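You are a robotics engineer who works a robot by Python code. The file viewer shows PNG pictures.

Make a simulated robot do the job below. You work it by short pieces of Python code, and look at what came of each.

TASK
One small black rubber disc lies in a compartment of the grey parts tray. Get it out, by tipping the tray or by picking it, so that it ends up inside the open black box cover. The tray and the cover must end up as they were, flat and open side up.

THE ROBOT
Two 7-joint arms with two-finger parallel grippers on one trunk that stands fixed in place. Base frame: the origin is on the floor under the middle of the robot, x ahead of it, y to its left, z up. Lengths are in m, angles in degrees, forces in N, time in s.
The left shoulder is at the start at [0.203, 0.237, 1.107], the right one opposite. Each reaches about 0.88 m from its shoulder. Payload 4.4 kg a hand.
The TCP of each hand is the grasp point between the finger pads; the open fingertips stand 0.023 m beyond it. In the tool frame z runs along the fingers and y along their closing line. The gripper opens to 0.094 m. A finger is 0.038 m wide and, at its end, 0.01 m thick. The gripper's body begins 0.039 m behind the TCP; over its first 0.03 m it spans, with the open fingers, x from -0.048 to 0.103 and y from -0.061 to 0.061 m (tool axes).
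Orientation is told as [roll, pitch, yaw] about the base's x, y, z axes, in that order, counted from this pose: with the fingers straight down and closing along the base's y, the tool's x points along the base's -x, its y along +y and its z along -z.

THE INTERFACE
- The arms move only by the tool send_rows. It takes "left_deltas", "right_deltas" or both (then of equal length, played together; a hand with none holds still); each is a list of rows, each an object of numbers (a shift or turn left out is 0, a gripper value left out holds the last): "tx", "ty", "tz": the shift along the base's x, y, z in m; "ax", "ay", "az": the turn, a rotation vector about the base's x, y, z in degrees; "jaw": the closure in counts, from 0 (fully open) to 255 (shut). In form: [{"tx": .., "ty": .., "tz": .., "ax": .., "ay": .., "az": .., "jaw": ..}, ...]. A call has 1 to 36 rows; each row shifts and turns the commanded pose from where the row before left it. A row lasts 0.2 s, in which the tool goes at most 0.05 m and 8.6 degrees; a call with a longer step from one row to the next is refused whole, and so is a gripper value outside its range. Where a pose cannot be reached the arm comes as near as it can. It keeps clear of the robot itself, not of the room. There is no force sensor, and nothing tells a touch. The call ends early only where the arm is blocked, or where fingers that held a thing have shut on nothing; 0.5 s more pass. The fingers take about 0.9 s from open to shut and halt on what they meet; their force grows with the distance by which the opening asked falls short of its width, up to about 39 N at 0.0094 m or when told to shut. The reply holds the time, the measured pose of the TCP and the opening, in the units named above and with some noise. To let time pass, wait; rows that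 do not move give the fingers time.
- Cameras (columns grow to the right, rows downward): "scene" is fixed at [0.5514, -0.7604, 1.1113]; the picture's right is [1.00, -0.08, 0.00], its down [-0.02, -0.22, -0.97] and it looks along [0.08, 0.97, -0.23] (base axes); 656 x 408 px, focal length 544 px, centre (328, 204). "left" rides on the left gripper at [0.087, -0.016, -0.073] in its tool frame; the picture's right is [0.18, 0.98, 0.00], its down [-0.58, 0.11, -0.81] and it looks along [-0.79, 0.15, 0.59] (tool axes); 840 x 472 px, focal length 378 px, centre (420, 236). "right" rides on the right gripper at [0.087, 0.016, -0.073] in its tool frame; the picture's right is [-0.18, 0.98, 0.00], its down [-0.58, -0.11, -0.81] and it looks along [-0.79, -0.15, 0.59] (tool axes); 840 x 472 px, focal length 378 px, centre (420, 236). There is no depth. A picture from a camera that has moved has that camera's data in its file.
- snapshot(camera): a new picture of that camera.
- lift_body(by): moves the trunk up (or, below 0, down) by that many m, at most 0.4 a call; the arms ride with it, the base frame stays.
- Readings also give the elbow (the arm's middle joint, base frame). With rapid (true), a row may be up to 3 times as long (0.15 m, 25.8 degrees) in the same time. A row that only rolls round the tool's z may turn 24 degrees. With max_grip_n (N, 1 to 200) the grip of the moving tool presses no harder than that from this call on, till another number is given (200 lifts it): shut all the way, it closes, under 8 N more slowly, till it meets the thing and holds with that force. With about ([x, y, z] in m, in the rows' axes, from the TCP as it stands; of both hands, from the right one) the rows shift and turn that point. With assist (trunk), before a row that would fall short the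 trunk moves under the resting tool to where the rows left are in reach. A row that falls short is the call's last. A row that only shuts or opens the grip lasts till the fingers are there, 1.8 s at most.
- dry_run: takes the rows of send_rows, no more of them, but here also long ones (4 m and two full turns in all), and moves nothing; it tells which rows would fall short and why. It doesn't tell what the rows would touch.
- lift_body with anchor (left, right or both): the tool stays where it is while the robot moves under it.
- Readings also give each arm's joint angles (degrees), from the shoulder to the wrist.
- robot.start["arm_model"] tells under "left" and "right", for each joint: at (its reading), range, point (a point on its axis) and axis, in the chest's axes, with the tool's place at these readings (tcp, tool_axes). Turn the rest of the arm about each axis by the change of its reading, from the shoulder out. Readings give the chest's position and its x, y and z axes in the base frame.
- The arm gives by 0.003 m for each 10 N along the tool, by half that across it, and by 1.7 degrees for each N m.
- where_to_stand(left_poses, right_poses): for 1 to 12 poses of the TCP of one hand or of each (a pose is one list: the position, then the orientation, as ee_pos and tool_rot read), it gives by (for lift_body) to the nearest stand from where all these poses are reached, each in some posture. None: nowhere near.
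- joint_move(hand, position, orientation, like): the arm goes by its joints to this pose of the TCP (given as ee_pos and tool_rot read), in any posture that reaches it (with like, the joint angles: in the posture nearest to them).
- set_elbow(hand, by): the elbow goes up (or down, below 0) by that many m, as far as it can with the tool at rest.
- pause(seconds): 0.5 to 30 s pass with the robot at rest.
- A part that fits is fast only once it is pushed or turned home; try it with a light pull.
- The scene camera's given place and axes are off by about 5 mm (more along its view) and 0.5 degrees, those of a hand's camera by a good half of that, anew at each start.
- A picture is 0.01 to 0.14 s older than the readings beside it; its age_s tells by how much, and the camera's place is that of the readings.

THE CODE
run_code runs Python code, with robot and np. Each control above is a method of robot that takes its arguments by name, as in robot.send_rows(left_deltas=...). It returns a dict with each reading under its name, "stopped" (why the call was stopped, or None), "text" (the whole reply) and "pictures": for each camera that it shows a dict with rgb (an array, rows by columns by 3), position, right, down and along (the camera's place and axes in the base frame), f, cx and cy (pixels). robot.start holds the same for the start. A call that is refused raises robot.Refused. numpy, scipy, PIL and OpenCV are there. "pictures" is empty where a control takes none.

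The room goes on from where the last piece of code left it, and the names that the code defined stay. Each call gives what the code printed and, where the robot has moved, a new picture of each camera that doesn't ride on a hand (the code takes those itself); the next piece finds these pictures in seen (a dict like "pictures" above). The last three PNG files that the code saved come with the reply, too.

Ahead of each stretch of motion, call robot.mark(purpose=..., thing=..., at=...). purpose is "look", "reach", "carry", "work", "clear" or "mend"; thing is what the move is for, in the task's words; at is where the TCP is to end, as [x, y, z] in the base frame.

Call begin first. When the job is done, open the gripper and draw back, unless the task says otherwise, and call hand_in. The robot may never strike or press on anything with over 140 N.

Request:
begin()

```text
The code runs in /workdir/runs/start0.
time_s: 0.0
left_ee_pos: [0.5127, 0.1348, 1.0912]
left_tool_rot: [0.1, 0.0, 0.1]
left_width: 0.0938
left_joint angles: [99.9, 60.0, -35.3, 131.0, 108.0, -115.0, 96.2]
left_elbow: [0.5146, 0.4453, 1.0982]
right_ee_pos: [0.53, -0.2511, 1.1479]
right_tool_rot: [-0.1, 0.0, -0.1]
right_width: 0.0941
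right_joint angles: [96.9, 81.5, -27.9, 125.7, -64.3, 115.2, -105.1]
right_elbow: [0.4229, -0.5404, 1.1494]
trunk travel left (down, up): [-0.114, 0.275]
chest position: [0.1546, 0.0002, 1.1055]
chest axes: [[0.8769, -0.0002, -0.4806], [0.0002, 1.0, 0.0], [0.4806, -0.0001, 0.8769]]
at 0 s; pictures: scene
```

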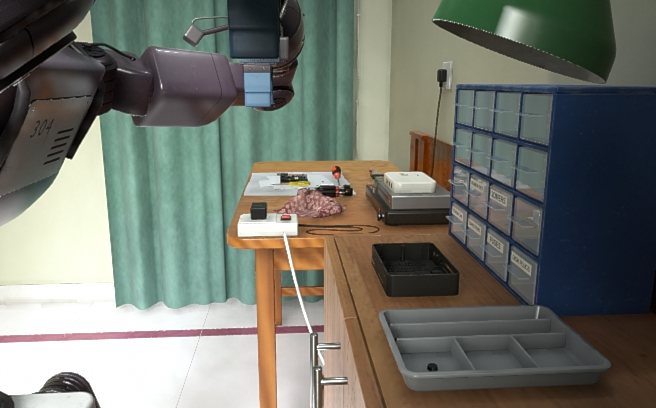

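```python
from PIL import Image
import json
print(robot.start.keys())
print(robot.start['text'])
print(robot.start['arm_model'])
pics={}
for c in ['scene','left','right']:
    r=robot.snapshot(camera=c)
    p=r['pictures'][c]; pics[c]=p
    print(c,{k:v for k,v in p.items() if k!='rgb'})
    im=Image.fromarray(p['rgb'])
    if c=='scene': im=im.crop((320,200,656,408)).resize((1344,832),Image.LANCZOS)
    im.save(c+'.png')
```

```text
dict_keys(['stopped', 'text', 'time_s', 'left_ee_pos', 'left_tool_rot', 'left_width', 'left_joint angles', 'left_elbow', 'right_ee_pos', 'right_tool_rot', 'right_width', 'right_joint angles', 'right_elbow', 'trunk travel left (down, up)', 'chest position', 'chest axes', 'pictures', 'arm_model'])
time_s: 0.0
left_ee_pos: [0.5127, 0.1348, 1.0912]
left_tool_rot: [0.1, 0.0, 0.1]
left_width: 0.0938
left_joint angles: [99.9, 60.0, -35.3, 131.0, 108.0, -115.0, 96.2]
left_elbow: [0.5146, 0.4453, 1.0982]
right_ee_pos: [0.53, -0.2511, 1.1479]
right_tool_rot: [-0.1, 0.0, -0.1]
right_width: 0.0941
right_joint angles: [96.9, 81.5, -27.9, 125.7, -64.3, 115.2, -105.1]
right_elbow: [0.4229, -0.5404, 1.1494]
trunk travel left (down, up): [-0.114, 0.275]
chest position: [0.1546, 0.0002, 1.1055]
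chest axes: [[0.8769, -0.0002, -0.4806], [0.0002, 1.0, 0.0], [0.4806, -0.0001, 0.8769]]
{'left': {'at': [99.85, 60.0, -35.3, 131.03, 107.98, -114.98, 96.15], 'range': [[-66.0, 170.0], [-23.0, 147.0], [-147.0, 147.0], [2.0, 144.0], [-164.0, 164.0], [-115.0, 115.0], [-172.0, 172.0]], 'point': [[0.02, 0.1708, 0.0], [0.0415, 0.2372, 0.0244], [0.1227, 0.306, 0.0605], [0.32, 0.4454, 0.1669], [0.3106, 0.3465, 0.225], [0.2429, 0.1347, 0.3009], [0.2693, 0.1347, 0.2526]], 'axis': [[0.0, -0.9553, -0.2955], [-0.1711, -0.2912, 0.9412], [-0.7228, -0.6121, -0.3208], [0.6453, -0.4318, -0.6302], [0.288, 0.9016, -0.3228], [-0.8722, 0.1078, -0.4772], [-0.48, -0.0009, 0.8772]], 'slides': [False, False, False, False, False, False, False], 'tcp': [0.3206, 0.1348, 0.1588], 'tool_axes': [[-0.8772, 0.0005, -0.48], [0.0, 1.0, 0.001], [0.48, 0.0009, -0.8772]]}, 'right': {'at': [96.87, 81.49, -27.93, 125.7, -64.34, 115.16, -105.13], 'range': [[-66.0, 170.0], [-23.0, 147.0], [-147.0, 147.0], [2.0, 144.0], [-164.0, 164.0], [-115.0, 115.0], [-172.0, 172.0]], 'point': [[0.02, -0.1708, 0.0], [0.0417, -0.2376, 0.0234], [0.0901, -0.3325, 0.0588], [0.2128, -0.5393, 0.1678], [0.2301, -0.4558, 0.245], [0.2308, -0.2505, 0.3594], [0.2572, -0.2504, 0.3112]], 'axis': [[0.0, -0.9553, 0.2955], [0.1196, -0.2934, -0.9485], [0.4306, -0.8455, 0.3158], [-0.8464, -0.2568, 0.4665], [0.0032, 0.8736, 0.4867], [-0.8465, 0.2615, -0.4638], [0.4805, 0.0, -0.877]], 'slides': [False, False, False, False, False, False, False], 'tcp': [0.3087, -0.2504, 0.2173], 'tool_axes': [[-0.877, 0.0005, -0.4805], [0.0005, 1.0, 0.0003], [0.4805, 0.0, -0.877]]}}
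scene {'position': array([ 0.5514, -0.7604,  1.1113]), 'right': array([ 0.997 , -0.0771,  0.    ]), 'down': array([-0.0174, -0.2249, -0.9742]), 'along': array([ 0.0751,  0.9713, -0.2255]), 'f': 544.1, 'cx': 328.0, 'cy': 204.0, 'age_s': 0.025}
left {'position': array([0.4261, 0.1188, 1.1636]), 'right': array([-0.1839,  0.9829,  0.0016]), 'down': array([0.5823, 0.1076, 0.8058]), 'along': array([ 0.7919,  0.1491, -0.5922]), 'f': 378.2, 'cx': 420.0, 'cy': 236.0, 'age_s': 0.023}
right {'position': array([ 0.4423, -0.2349,  1.2205]), 'right': array([1.859e-01, 9.826e-01, 2.000e-04]), 'down': array([ 0.5809, -0.1102,  0.8064]), 'along': array([ 0.7924, -0.1498, -0.5913]), 'f': 378.2, 'cx': 420.0, 'cy': 236.0, 'age_s': 0.035}
at 0 s; pictures: scene.png, left.png, right.png
```

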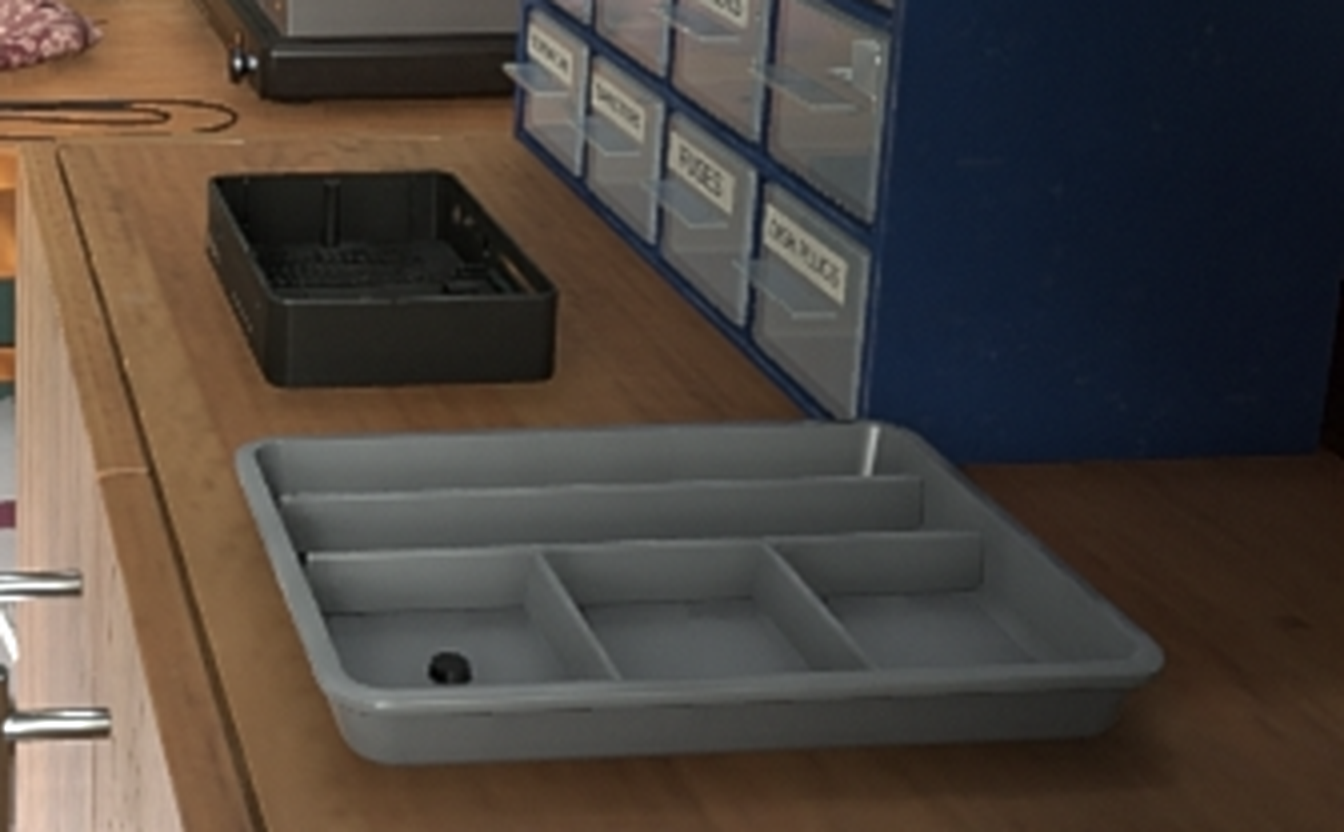

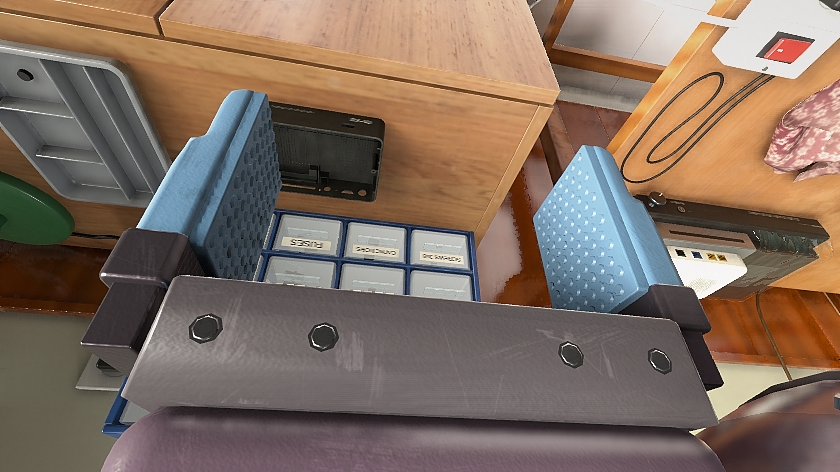

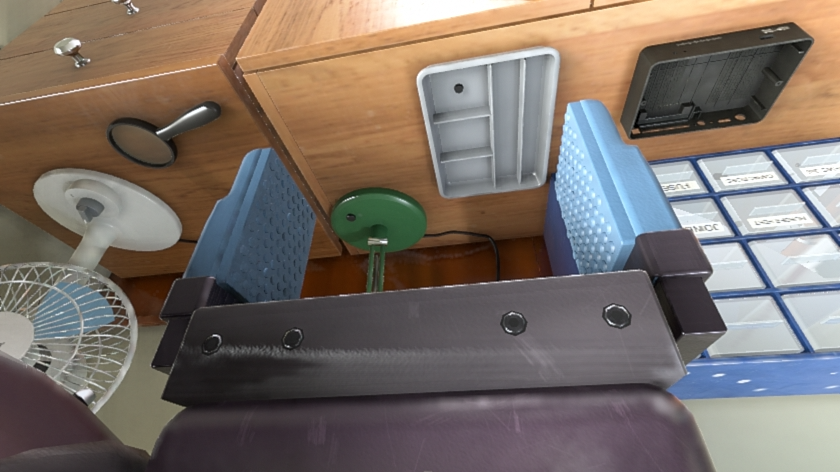

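```python
def ray(p,u,v):
    d=p['along']+p['right']*(u-p['cx'])/p['f']+p['down']*(v-p['cy'])/p['f']
    return np.array(p['position']),d/np.linalg.norm(d)
def tri(obs):
    A=np.zeros((3,3));b=np.zeros(3)
    rs=[ray(*o) for o in obs]
    for o,d in rs:
        M=np.eye(3)-np.outer(d,d);A+=M;b+=M@o
    x=np.linalg.solve(A,b)
    return x.round(4),[round(float(np.linalg.norm(np.cross(x-o,d))),4) for o,d in rs]
def onz(p,u,v,z):
    o,d=ray(p,u,v);return (o+d*(z-o[2])/d[2]).round(4)
def proj(p,X):
    d=np.array(X)-p['position'];z=d@p['along']
    return np.array([p['cx']+p['f']*(d@p['right'])/z,p['cy']+p['f']*(d@p['down'])/z])
def crop(p,box,s,name):
    Image.fromarray(p['rgb']).crop(box).resize(((box[2]-box[0])*s,(box[3]-box[1])*s),Image.BICUBIC).save(name)
S,L,R=pics['scene'],pics['left'],pics['right']
print(tri([(S,432.4,367),(L,25,74),(R,459,88.5)]))
print(tri([(S,432.4,367),(R,459,88.5)]))
print(tri([(L,25,74),(R,459,88.5)]))
crop(R,(400,30,580,210),6,'a.png')
crop(R,(610,10,830,160),6,'b.png')
crop(L,(0,20,400,240),3,'c.png')
```

```text
(array([ 0.7074, -0.2357,  0.8057]), [0.0018, 0.0018, 0.0029])
(array([ 0.7065, -0.2375,  0.8081]), [0.0018, 0.0018])
(array([ 0.7109, -0.2376,  0.8018]), [0.0015, 0.0015])
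at 0 s; pictures: a.png, b.png, c.png
```

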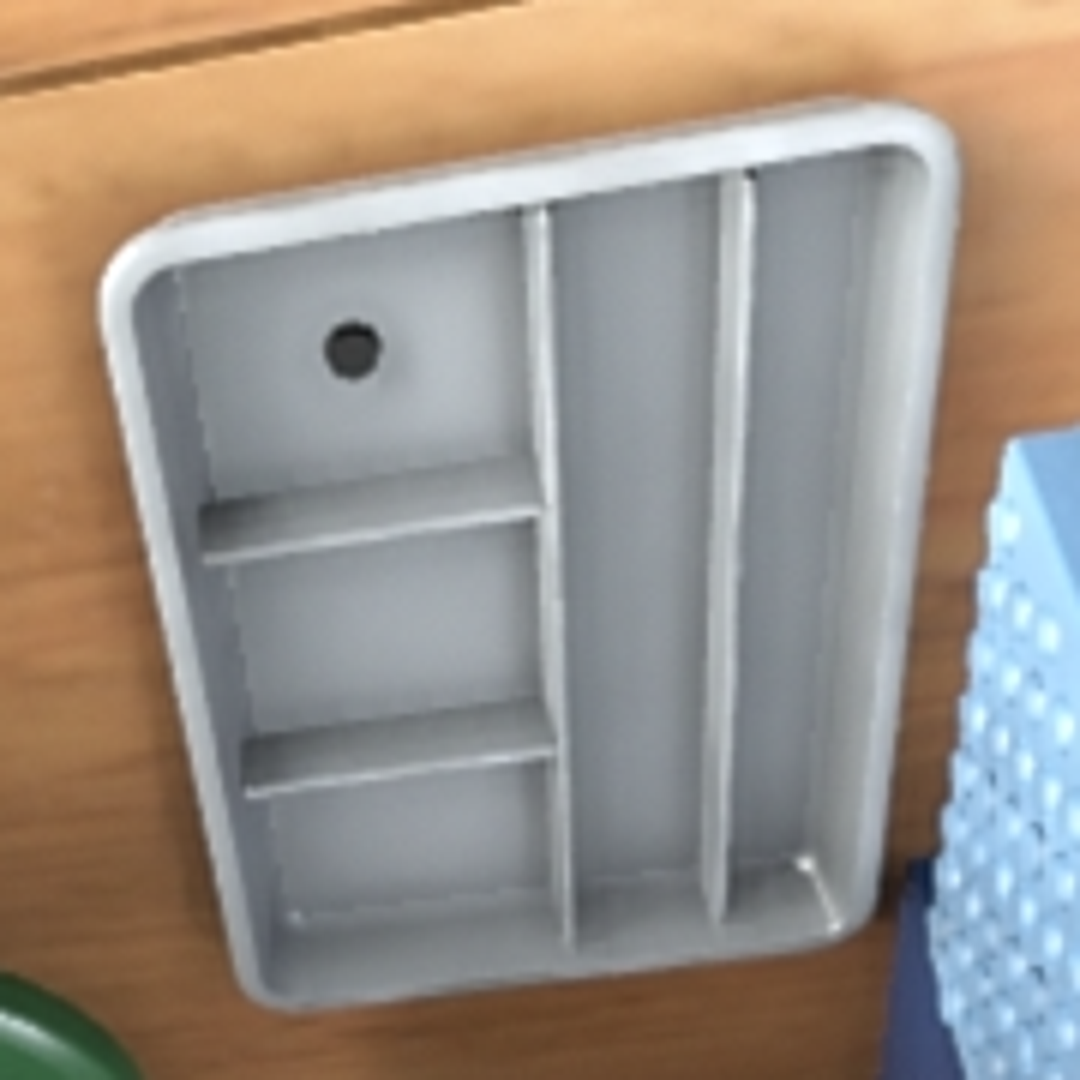

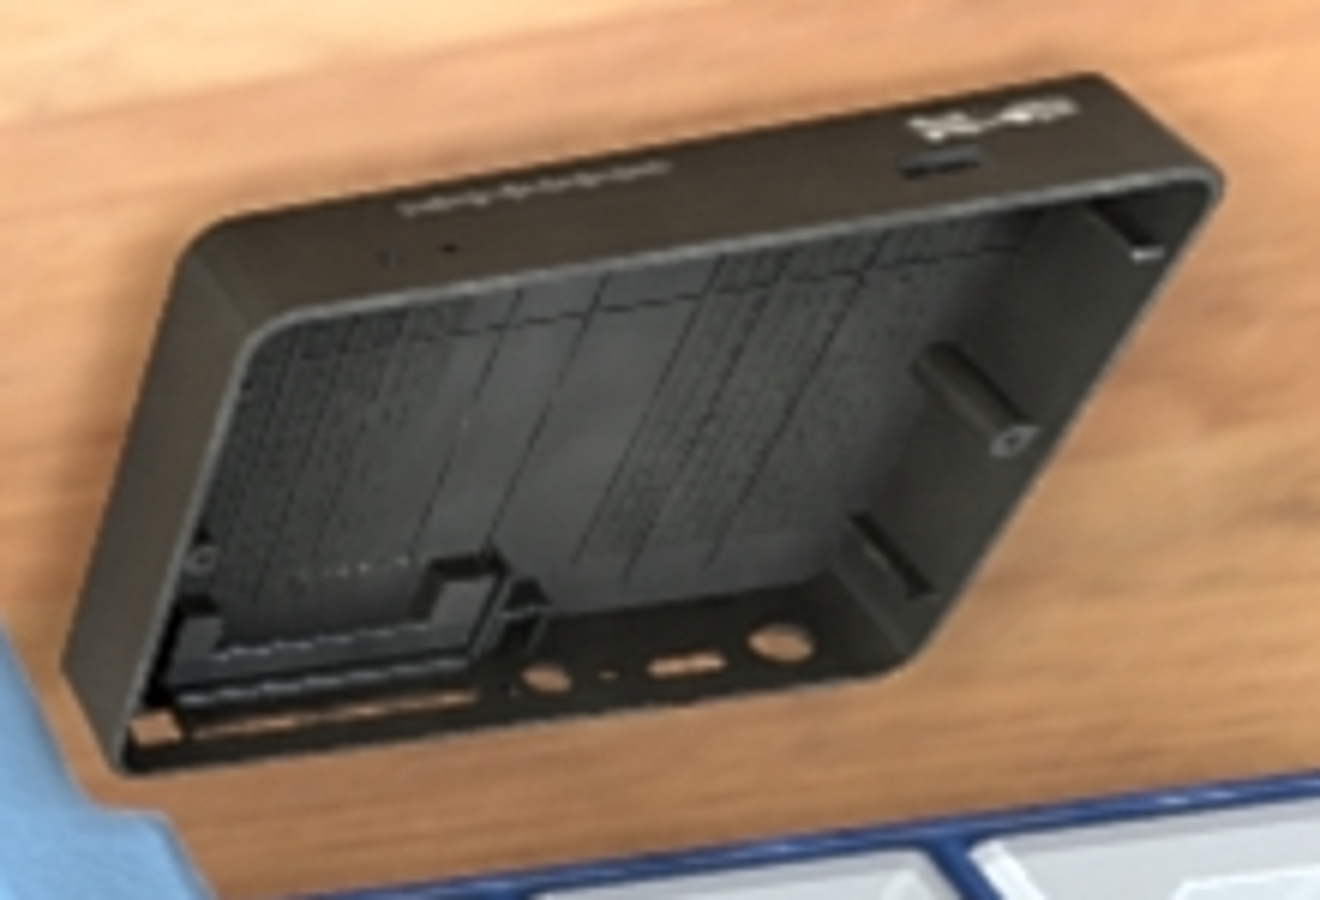

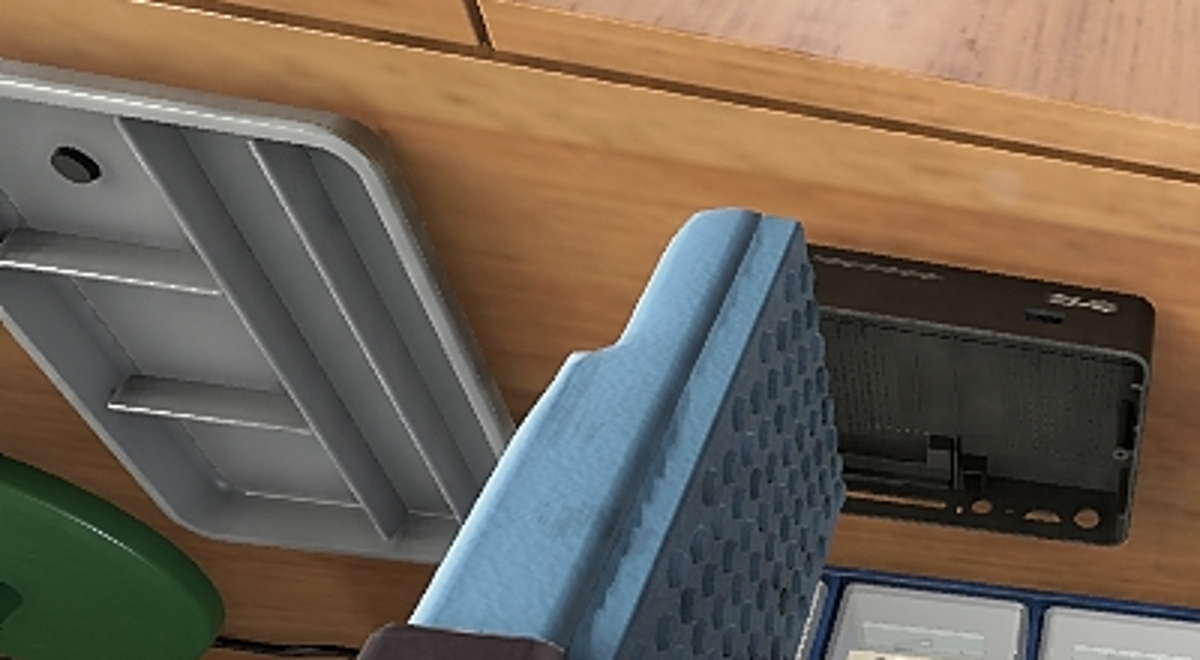

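```python
print('J1',tri([(S,454.5,338),(L,73.3,117.7),(R,490,115.3)]))
print('J2',tri([(S,511.5,335.3),(L,104.3,163.7),(R,492.2,155.3)]))
print('J0',tri([(S,397,339),(L,39.3,59.7),(R,490,64.5)]))
print('K2',tri([(L,36.7,155.3),(R,441.3,162.3)]))
for n,(u,v) in dict(K1=(205,558),J1=(540,512),J0=(540,207),c=(135,280),o1=(100,240),o2=(965,90),o3=(870,940),o4=(245,1015)).items():
    print(n,onz(R,400+u/6,30+v/6,0.824))
for n,(u,v) in dict(f1=(180,275),f2=(208,505),f3=(530,458),f4=(522,215)).items():
    print(n,onz(R,400+u/6,30+v/6,0.802))
# cover
print('post',tri([(S,320+333/4,200+182/4),(L,1121/3,20+455/3),(R,610+1012/6,10+440/6)]))
for n,(u,v) in dict(a=(255,320),b=(1235,165),c=(905,675),d=(110,780)).items():
    print(n,onz(R,610+u/6,10+v/6,0.832))
print('lamp base',onz(R,380,218,0.815), 'stem', onz(R,377,242,0.83))
for d in [0.35,0.4,0.45,0.5,0.55,0.6]:
    o,a=ray(S,433,20);o,b=ray(S,608,80)
    print(d,(o+a*d/(a@S['along'])).round(3),(o+b*d/(b@S['along'])).round(3))
crop(S,(0,0,656,408),2,'a.png')
crop(R,(300,170,540,320),5,'b.png')
```

```text
J1 (array([ 0.7418, -0.2014,  0.8213]), [0.0019, 0.0017, 0.0026])
J2 (array([ 0.8089, -0.2006,  0.8212]), [0.0016, 0.0019, 0.0026])
J0 (array([ 0.6758, -0.1985,  0.8208]), [0.0021, 0.0019, 0.0027])
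K2 (array([ 0.8124, -0.2742,  0.818 ]), [0.0006, 0.0006])
K1 [ 0.7404 -0.273   0.824 ]
J1 [ 0.742  -0.2035  0.824 ]
J0 [ 0.6757 -0.2009  0.824 ]
c [ 0.6761 -0.2762  0.824 ]
o1 [ 0.667  -0.2811  0.824 ]
o2 [ 0.668 -0.127  0.824]
o3 [ 0.8853 -0.1271  0.824 ]
o4 [ 0.8839 -0.2852  0.824 ]
f1 [ 0.6896 -0.2695  0.802 ]
f2 [ 0.7435 -0.2724  0.802 ]
f3 [ 0.7446 -0.2033  0.802 ]
f4 [ 0.6897 -0.2025  0.802 ]
post (array([0.7524, 0.121 , 0.8304]), [0.0033, 0.0026, 0.0046])
a [ 0.7021 -0.0306  0.832 ]
b [0.7035 0.1238 0.832 ]
c [0.8086 0.1236 0.832 ]
d [ 0.8071 -0.0302  0.832 ]
lamp base [ 0.9221 -0.3949  0.815 ] stem [ 0.9691 -0.4126  0.83  ]
0.35 [ 0.647 -0.399  1.148] [ 0.759 -0.416  1.11 ]
0.4 [ 0.661 -0.347  1.153] [ 0.788 -0.367  1.11 ]
0.45 [ 0.674 -0.296  1.158] [ 0.818 -0.318  1.11 ]
0.5 [ 0.688 -0.244  1.163] [ 0.847 -0.269  1.11 ]
0.55 [ 0.702 -0.193  1.168] [ 0.877 -0.22   1.109]
0.6 [ 0.715 -0.141  1.174] [ 0.907 -0.171  1.109]
at 0 s; pictures: a.png, b.png
```

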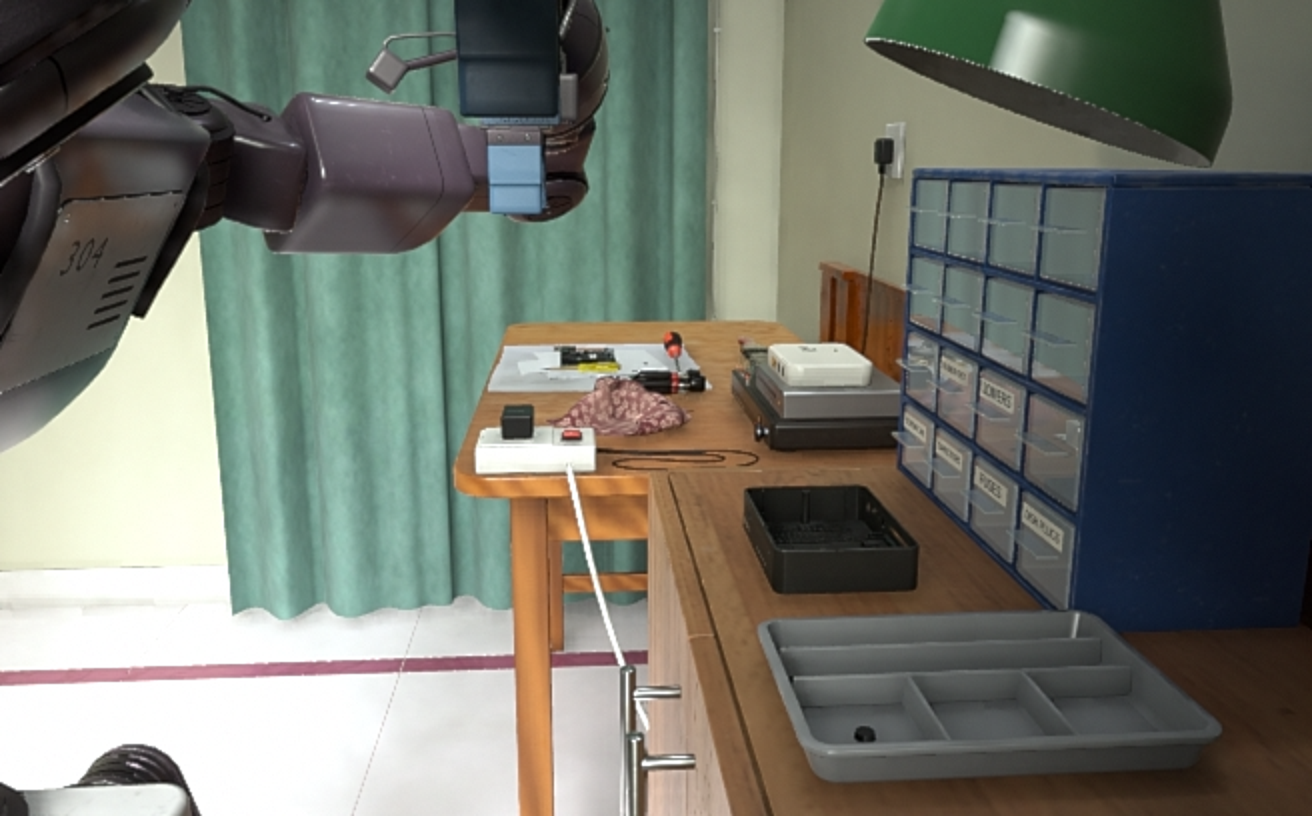

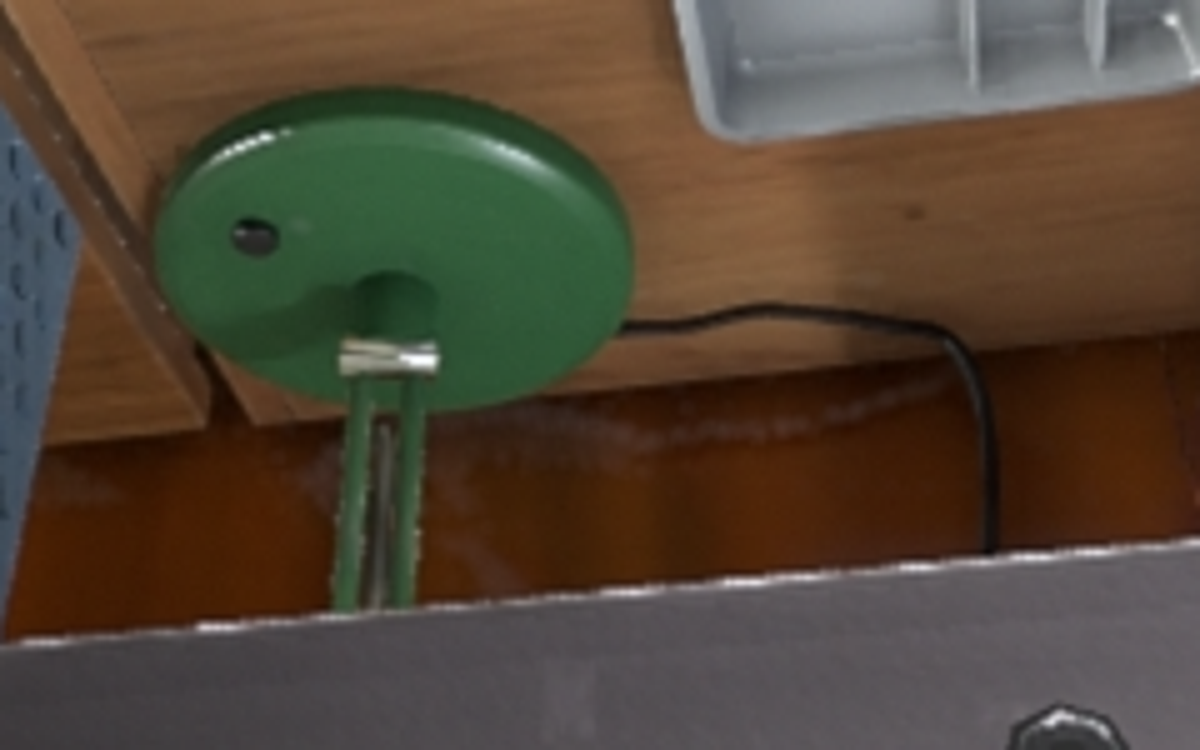

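```python
def bez(P,n):
    P=[np.array(p,float) for p in P]
    def f(t):
        Q=P
        while len(Q)>1: Q=[a*(1-t)+b*t for a,b in zip(Q[:-1],Q[1:])]
        return Q[0]
    ts=np.linspace(0,1,400);pts=np.array([f(t) for t in ts])
    s=np.r_[0,np.cumsum(np.linalg.norm(np.diff(pts,axis=0),axis=1))]
    w=np.minimum(np.minimum(np.arange(n)+0.7,n-np.arange(n)-0.3),2.5)
    q=np.r_[0,np.cumsum(w)]/w.sum()*s[-1]
    return np.array([np.interp(q,s,pts[:,k]) for k in range(3)]).T
def rows(pts,j0=None,j1=None):
    out=[];D=np.diff(pts,axis=0)
    for i,d in enumerate(D):
        r=dict(tx=float(d[0]),ty=float(d[1]),tz=float(d[2]))
        if j1 is not None: r['jaw']=float(round(j0+(j1-j0)*min(1,(i+1)/(0.7*len(D)))))
        out.append(r)
    return out
p0=np.array(robot.start['right_ee_pos'])
path1=bez([p0,[0.535,-0.248,1.0],[0.55,-0.243,0.91],[0.635,-0.239,0.885]],11)
print(path1.round(3))
rw=rows(path1,0,180)
print(robot.dry_run(right_deltas=rw+[dict(tx=0.073,tz=-0.02),dict(tz=-0.04),dict(tz=0.045),dict(tx=0.04,ty=0.285),dict(tz=-0.04)])['text'])
```

```text
[[ 0.53  -0.251  1.148]
 [ 0.53  -0.251  1.138]
 [ 0.531 -0.25   1.115]
 [ 0.533 -0.249  1.081]
 [ 0.537 -0.248  1.047]
 [ 0.542 -0.247  1.014]
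 [ 0.549 -0.246  0.981]
 [ 0.561 -0.244  0.949]
 [ 0.58  -0.242  0.92 ]
 [ 0.605 -0.241  0.898]
 [ 0.626 -0.239  0.888]
 [ 0.635 -0.239  0.885]]
every row is in reach
at 0 s; pictures: scene
```

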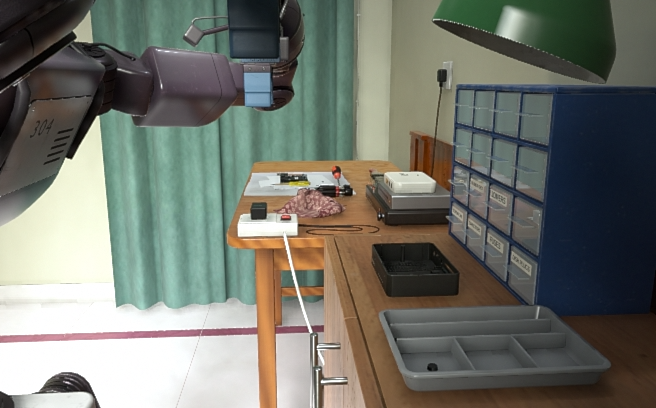

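```python
robot.mark(purpose='reach',thing='small black rubber disc',at=[0.635,-0.239,0.885])
r=robot.send_rows(right_deltas=rw);print(r['text'])
cmd=path1[-1].copy()
s1=robot.snapshot(camera='right');R1=s1['pictures']['right']
Image.fromarray(R1['rgb']).save('a.png')
```

```text
time_s: 2.7
left_ee_pos: [0.5127, 0.1348, 1.0912]
left_tool_rot: [0.1, 0.0, 0.1]
left_width: 0.0938
left_joint angles: [100.0, 60.0, -35.3, 131.1, 108.1, -115.0, 96.2]
left_elbow: [0.5146, 0.4453, 1.0982]
right_ee_pos: [0.6346, -0.2379, 0.8841]
right_tool_rot: [0.0, 0.2, -0.1]
right_width: 0.0277
right_joint angles: [81.8, 72.8, -53.6, 115.6, -97.9, 89.9, -119.0]
right_elbow: [0.4382, -0.5215, 1.0525]
right joints allow a turn about the tool's z of: [290.0, -50.0]
trunk travel left (down, up): [-0.114, 0.275]
chest position: [0.155, 0.0001, 1.105]
chest axes: [[0.8761, 0.0001, -0.4821], [-0.0001, 1.0, 0.0001], [0.4821, 0.0, 0.8761]]
at 3 s; pictures: scene, a.png
```

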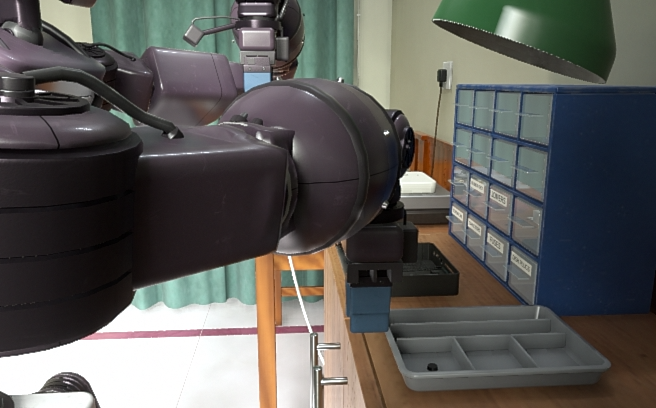

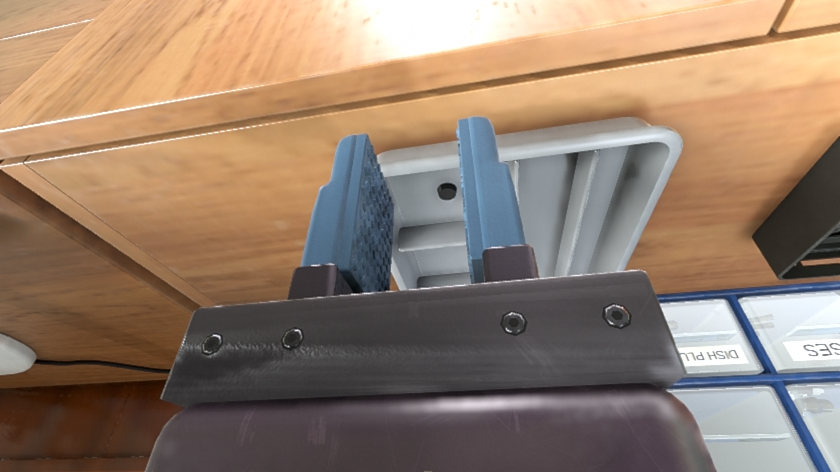

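```python
from scipy.spatial.transform import Rotation as Rot
from PIL import ImageDraw
S1=seen['scene']
def toolR(rot): return Rot.from_euler('xyz',rot,degrees=True).as_matrix()@np.diag([-1,1,-1])
def tips(s):
    T=toolR(s['right_tool_rot']);w=s['right_width']/2;o=np.array(s['right_ee_pos'])
    return [o+T@np.array([x,y,0.023]) for x in (0.019,-0.019) for y in (-w-0.01,-w,w,w+0.01)]
def over(p,pts,box,s,name):
    im=Image.fromarray(p['rgb']).crop(box).resize(((box[2]-box[0])*s,(box[3]-box[1])*s),Image.BICUBIC)
    d=ImageDraw.Draw(im)
    for X in pts:
        u,v=(proj(p,X)-box[:2])*s
        d.ellipse([u-3,v-3,u+3,v+3],fill='red')
    im.save(name)
over(R1,tips(s1),(310,100,540,270),6,'a.png')
over(S1,tips(s1),(330,270,480,400),8,'b.png')
print([proj(R1,t).round(1) for t in tips(s1)])
print(tri([(R,458.8,88.4),(R1,447.3,191.5)]))
print(tri([(R,458.8,88.4),(R1,447.3,191.5),(S,432.4,367),(L,25.3,74.7)]))
```

```text
Traceback (most recent call last):
  File "code6", line 16, in <module>
    over(R1,tips(s1),(310,100,540,270),6,'a.png')
            ~~~~^^^^
  File "code6", line 7, in tips
    T=toolR(s['right_tool_rot']);w=s['right_width']/2;o=np.array(s['right_ee_pos'])
            ~^^^^^^^^^^^^^^^^^^
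KeyError: 'right_tool_rot'
at 3 s; pictures: none, as the robot has not moved
```

```python
r1=r
over(R1,tips(r1),(310,100,540,270),6,'a.png')
over(S1,tips(r1),(330,270,480,400),8,'b.png')
over(R,tips(robot.start),(180,80,700,310),3,'c.png')
print([proj(R1,t).round(1) for t in tips(r1)])
print(tri([(R,458.8,88.4),(R1,447.3,191.5)]))
print(tri([(R,458.8,88.4),(R1,447.3,191.5),(S,432.4,367),(L,25.3,74.7)]))
```

```text
[array([333.1, 127.7]), array([364.5, 122.8]), array([455.7, 108.4]), array([490.4, 103. ]), array([369.1, 207.1]), array([394.2, 204. ]), array([466.8, 195.2]), array([494. , 191.8])]
(array([ 0.7116, -0.2371,  0.8035]), [0.0006, 0.0006])
(array([ 0.7077, -0.2359,  0.8061]), [0.0024, 0.001, 0.0022, 0.0021])
at 3 s; pictures: a.png, b.png, c.png
```

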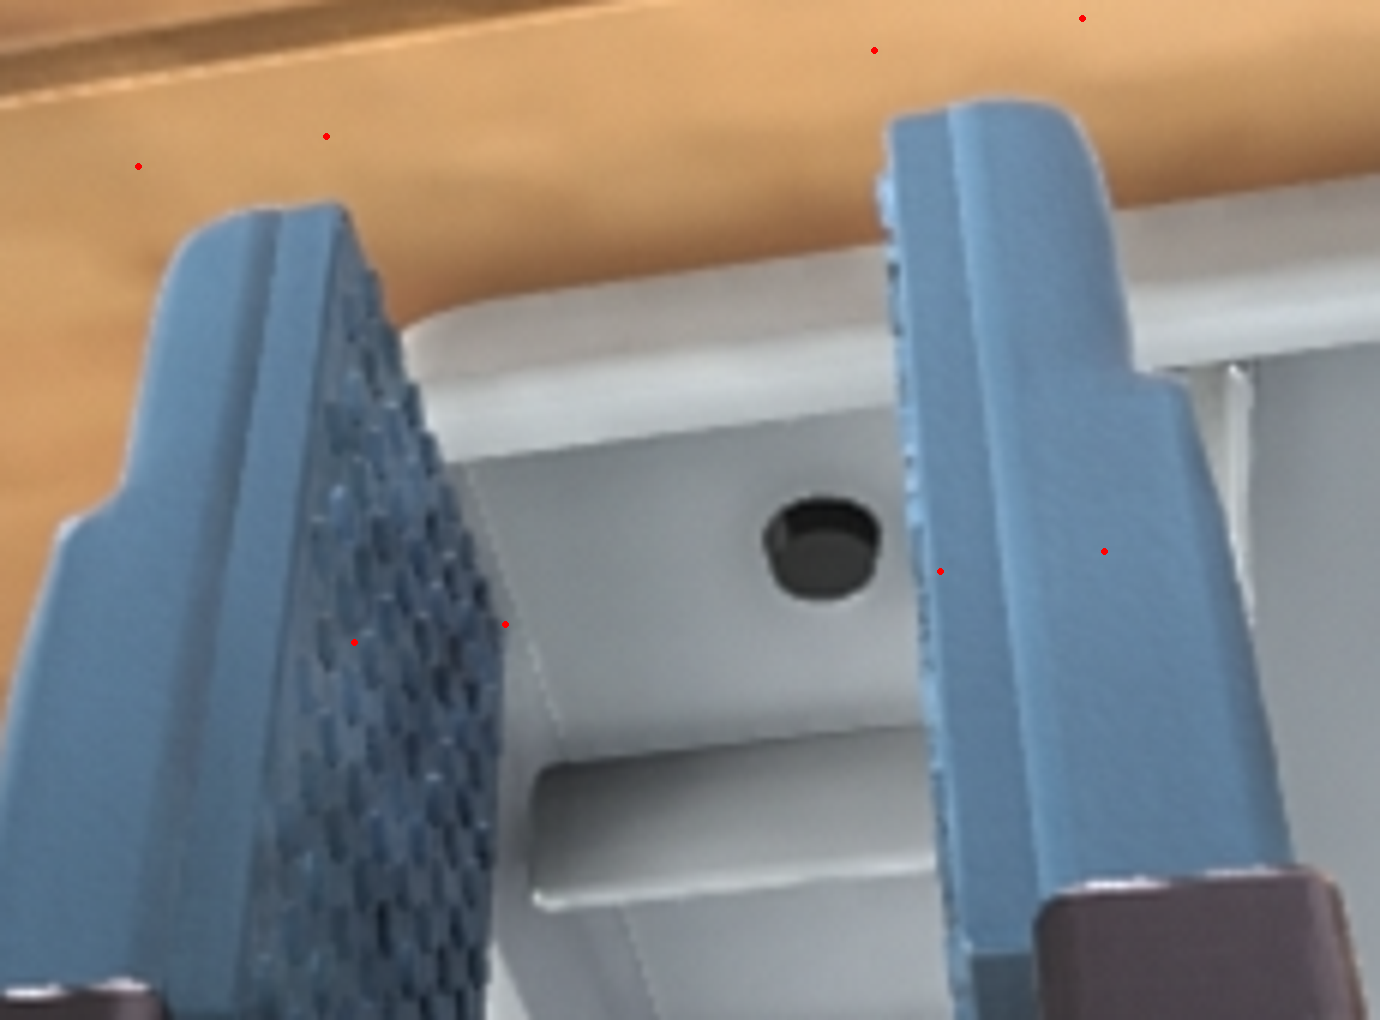

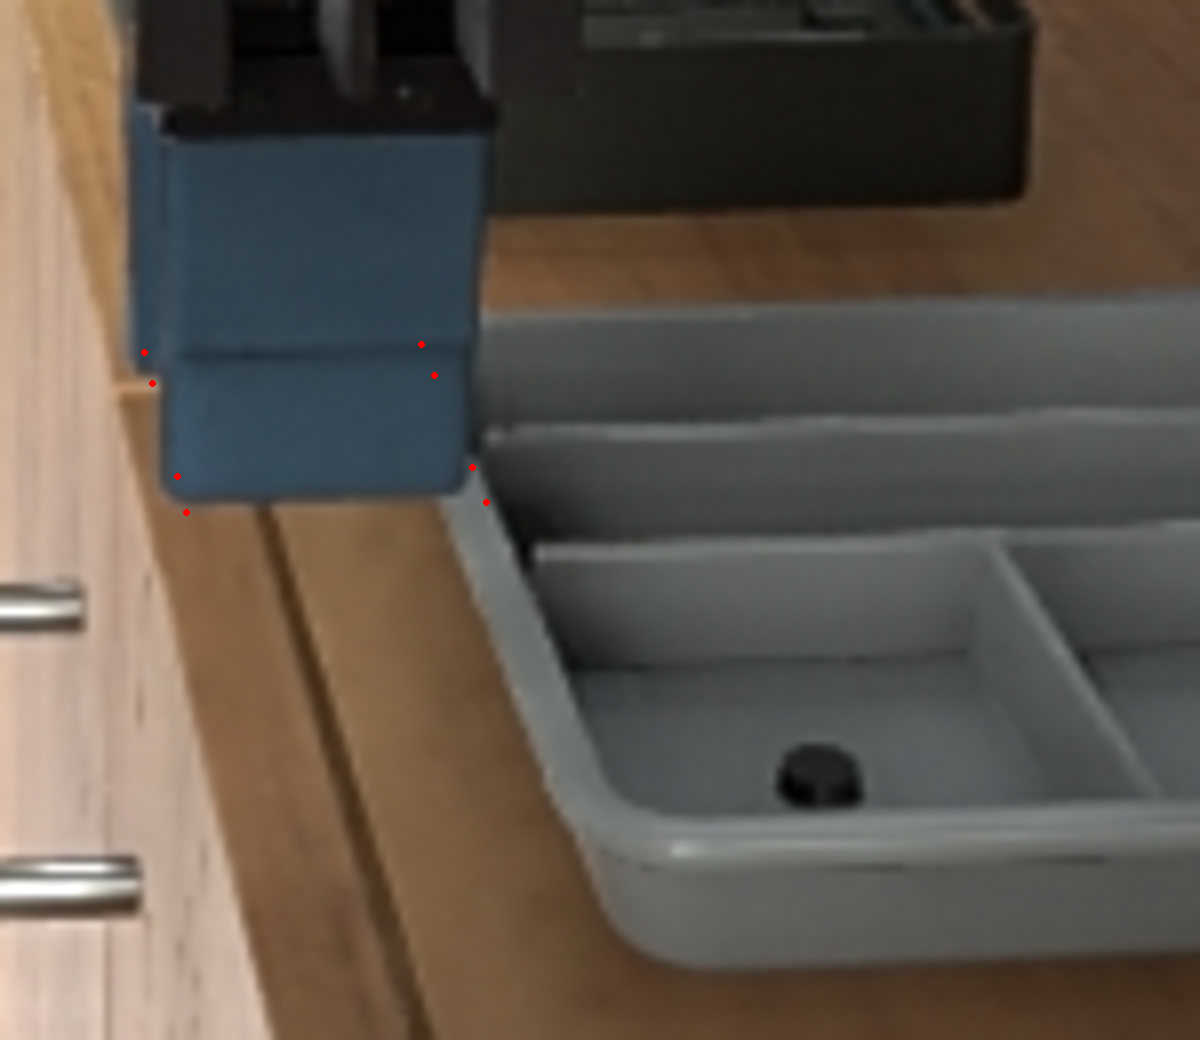

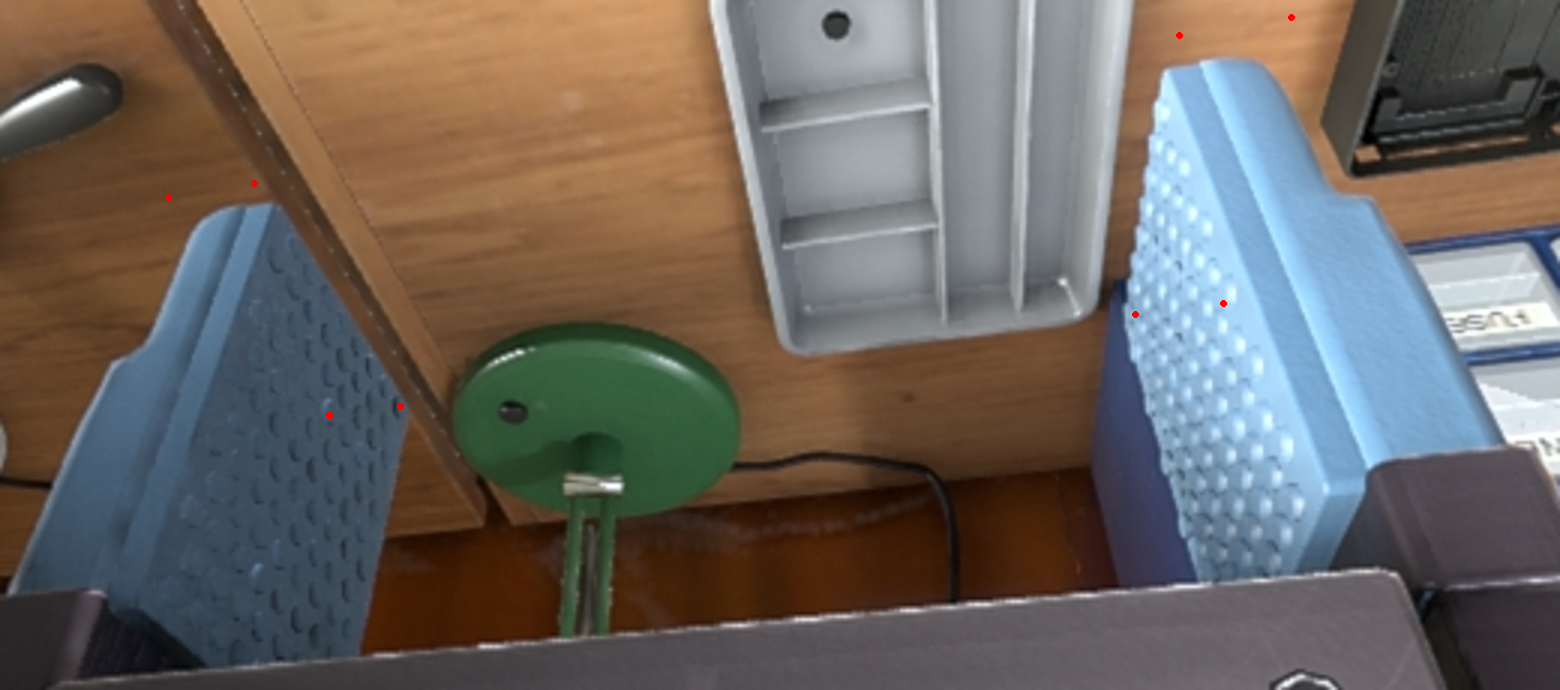

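```python
cur=np.array([0.6348,-0.2383,0.8845])
tgt=np.array([0.710,-0.237,0.857])
path=bez([cur,[0.68,-0.2375,0.876],[0.708,-0.237,0.878],tgt],5)
print(path.round(3))
robot.mark(purpose='reach',thing='small black rubber disc',at=tgt.tolist())
r2=robot.send_rows(right_deltas=rows(path));print(r2['text'])
R2=robot.snapshot(camera='right')['pictures']['right']
S2=robot.snapshot(camera='scene')['pictures']['scene']
L2=robot.snapshot(camera='left')['pictures']['left']
over(R2,tips(r2),(280,20,580,240),5,'a.png')
over(S2,tips(r2),(370,290,520,408),8,'b.png')
over(L2,tips(r2),(0,20,160,180),6,'c.png')
```

```text
[[ 0.635 -0.238  0.884]
 [ 0.643 -0.238  0.883]
 [ 0.662 -0.238  0.88 ]
 [ 0.691 -0.237  0.875]
 [ 0.708 -0.237  0.865]
 [ 0.71  -0.237  0.857]]
time_s: 4.1
left_ee_pos: [0.5127, 0.1348, 1.0912]
left_tool_rot: [0.1, 0.0, 0.1]
left_width: 0.0938
left_joint angles: [100.0, 60.0, -35.2, 131.1, 108.1, -115.0, 96.3]
left_elbow: [0.5146, 0.4453, 1.0982]
right_ee_pos: [0.7105, -0.2365, 0.8581]
right_tool_rot: [-0.1, 0.1, -0.1]
right_width: 0.0277
right_joint angles: [84.6, 64.9, -55.8, 99.0, -100.8, 89.3, -128.3]
right_elbow: [0.4725, -0.4883, 1.0298]
right joints allow a turn about the tool's z of: [310.0, -40.0]
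trunk travel left (down, up): [-0.114, 0.275]
chest position: [0.156, -0.0006, 1.1054]
chest axes: [[0.876, 0.0, -0.4823], [0.0, 1.0, 0.0], [0.4823, 0.0, 0.876]]
at 4 s; pictures: scene, a.png, b.png, c.png
```

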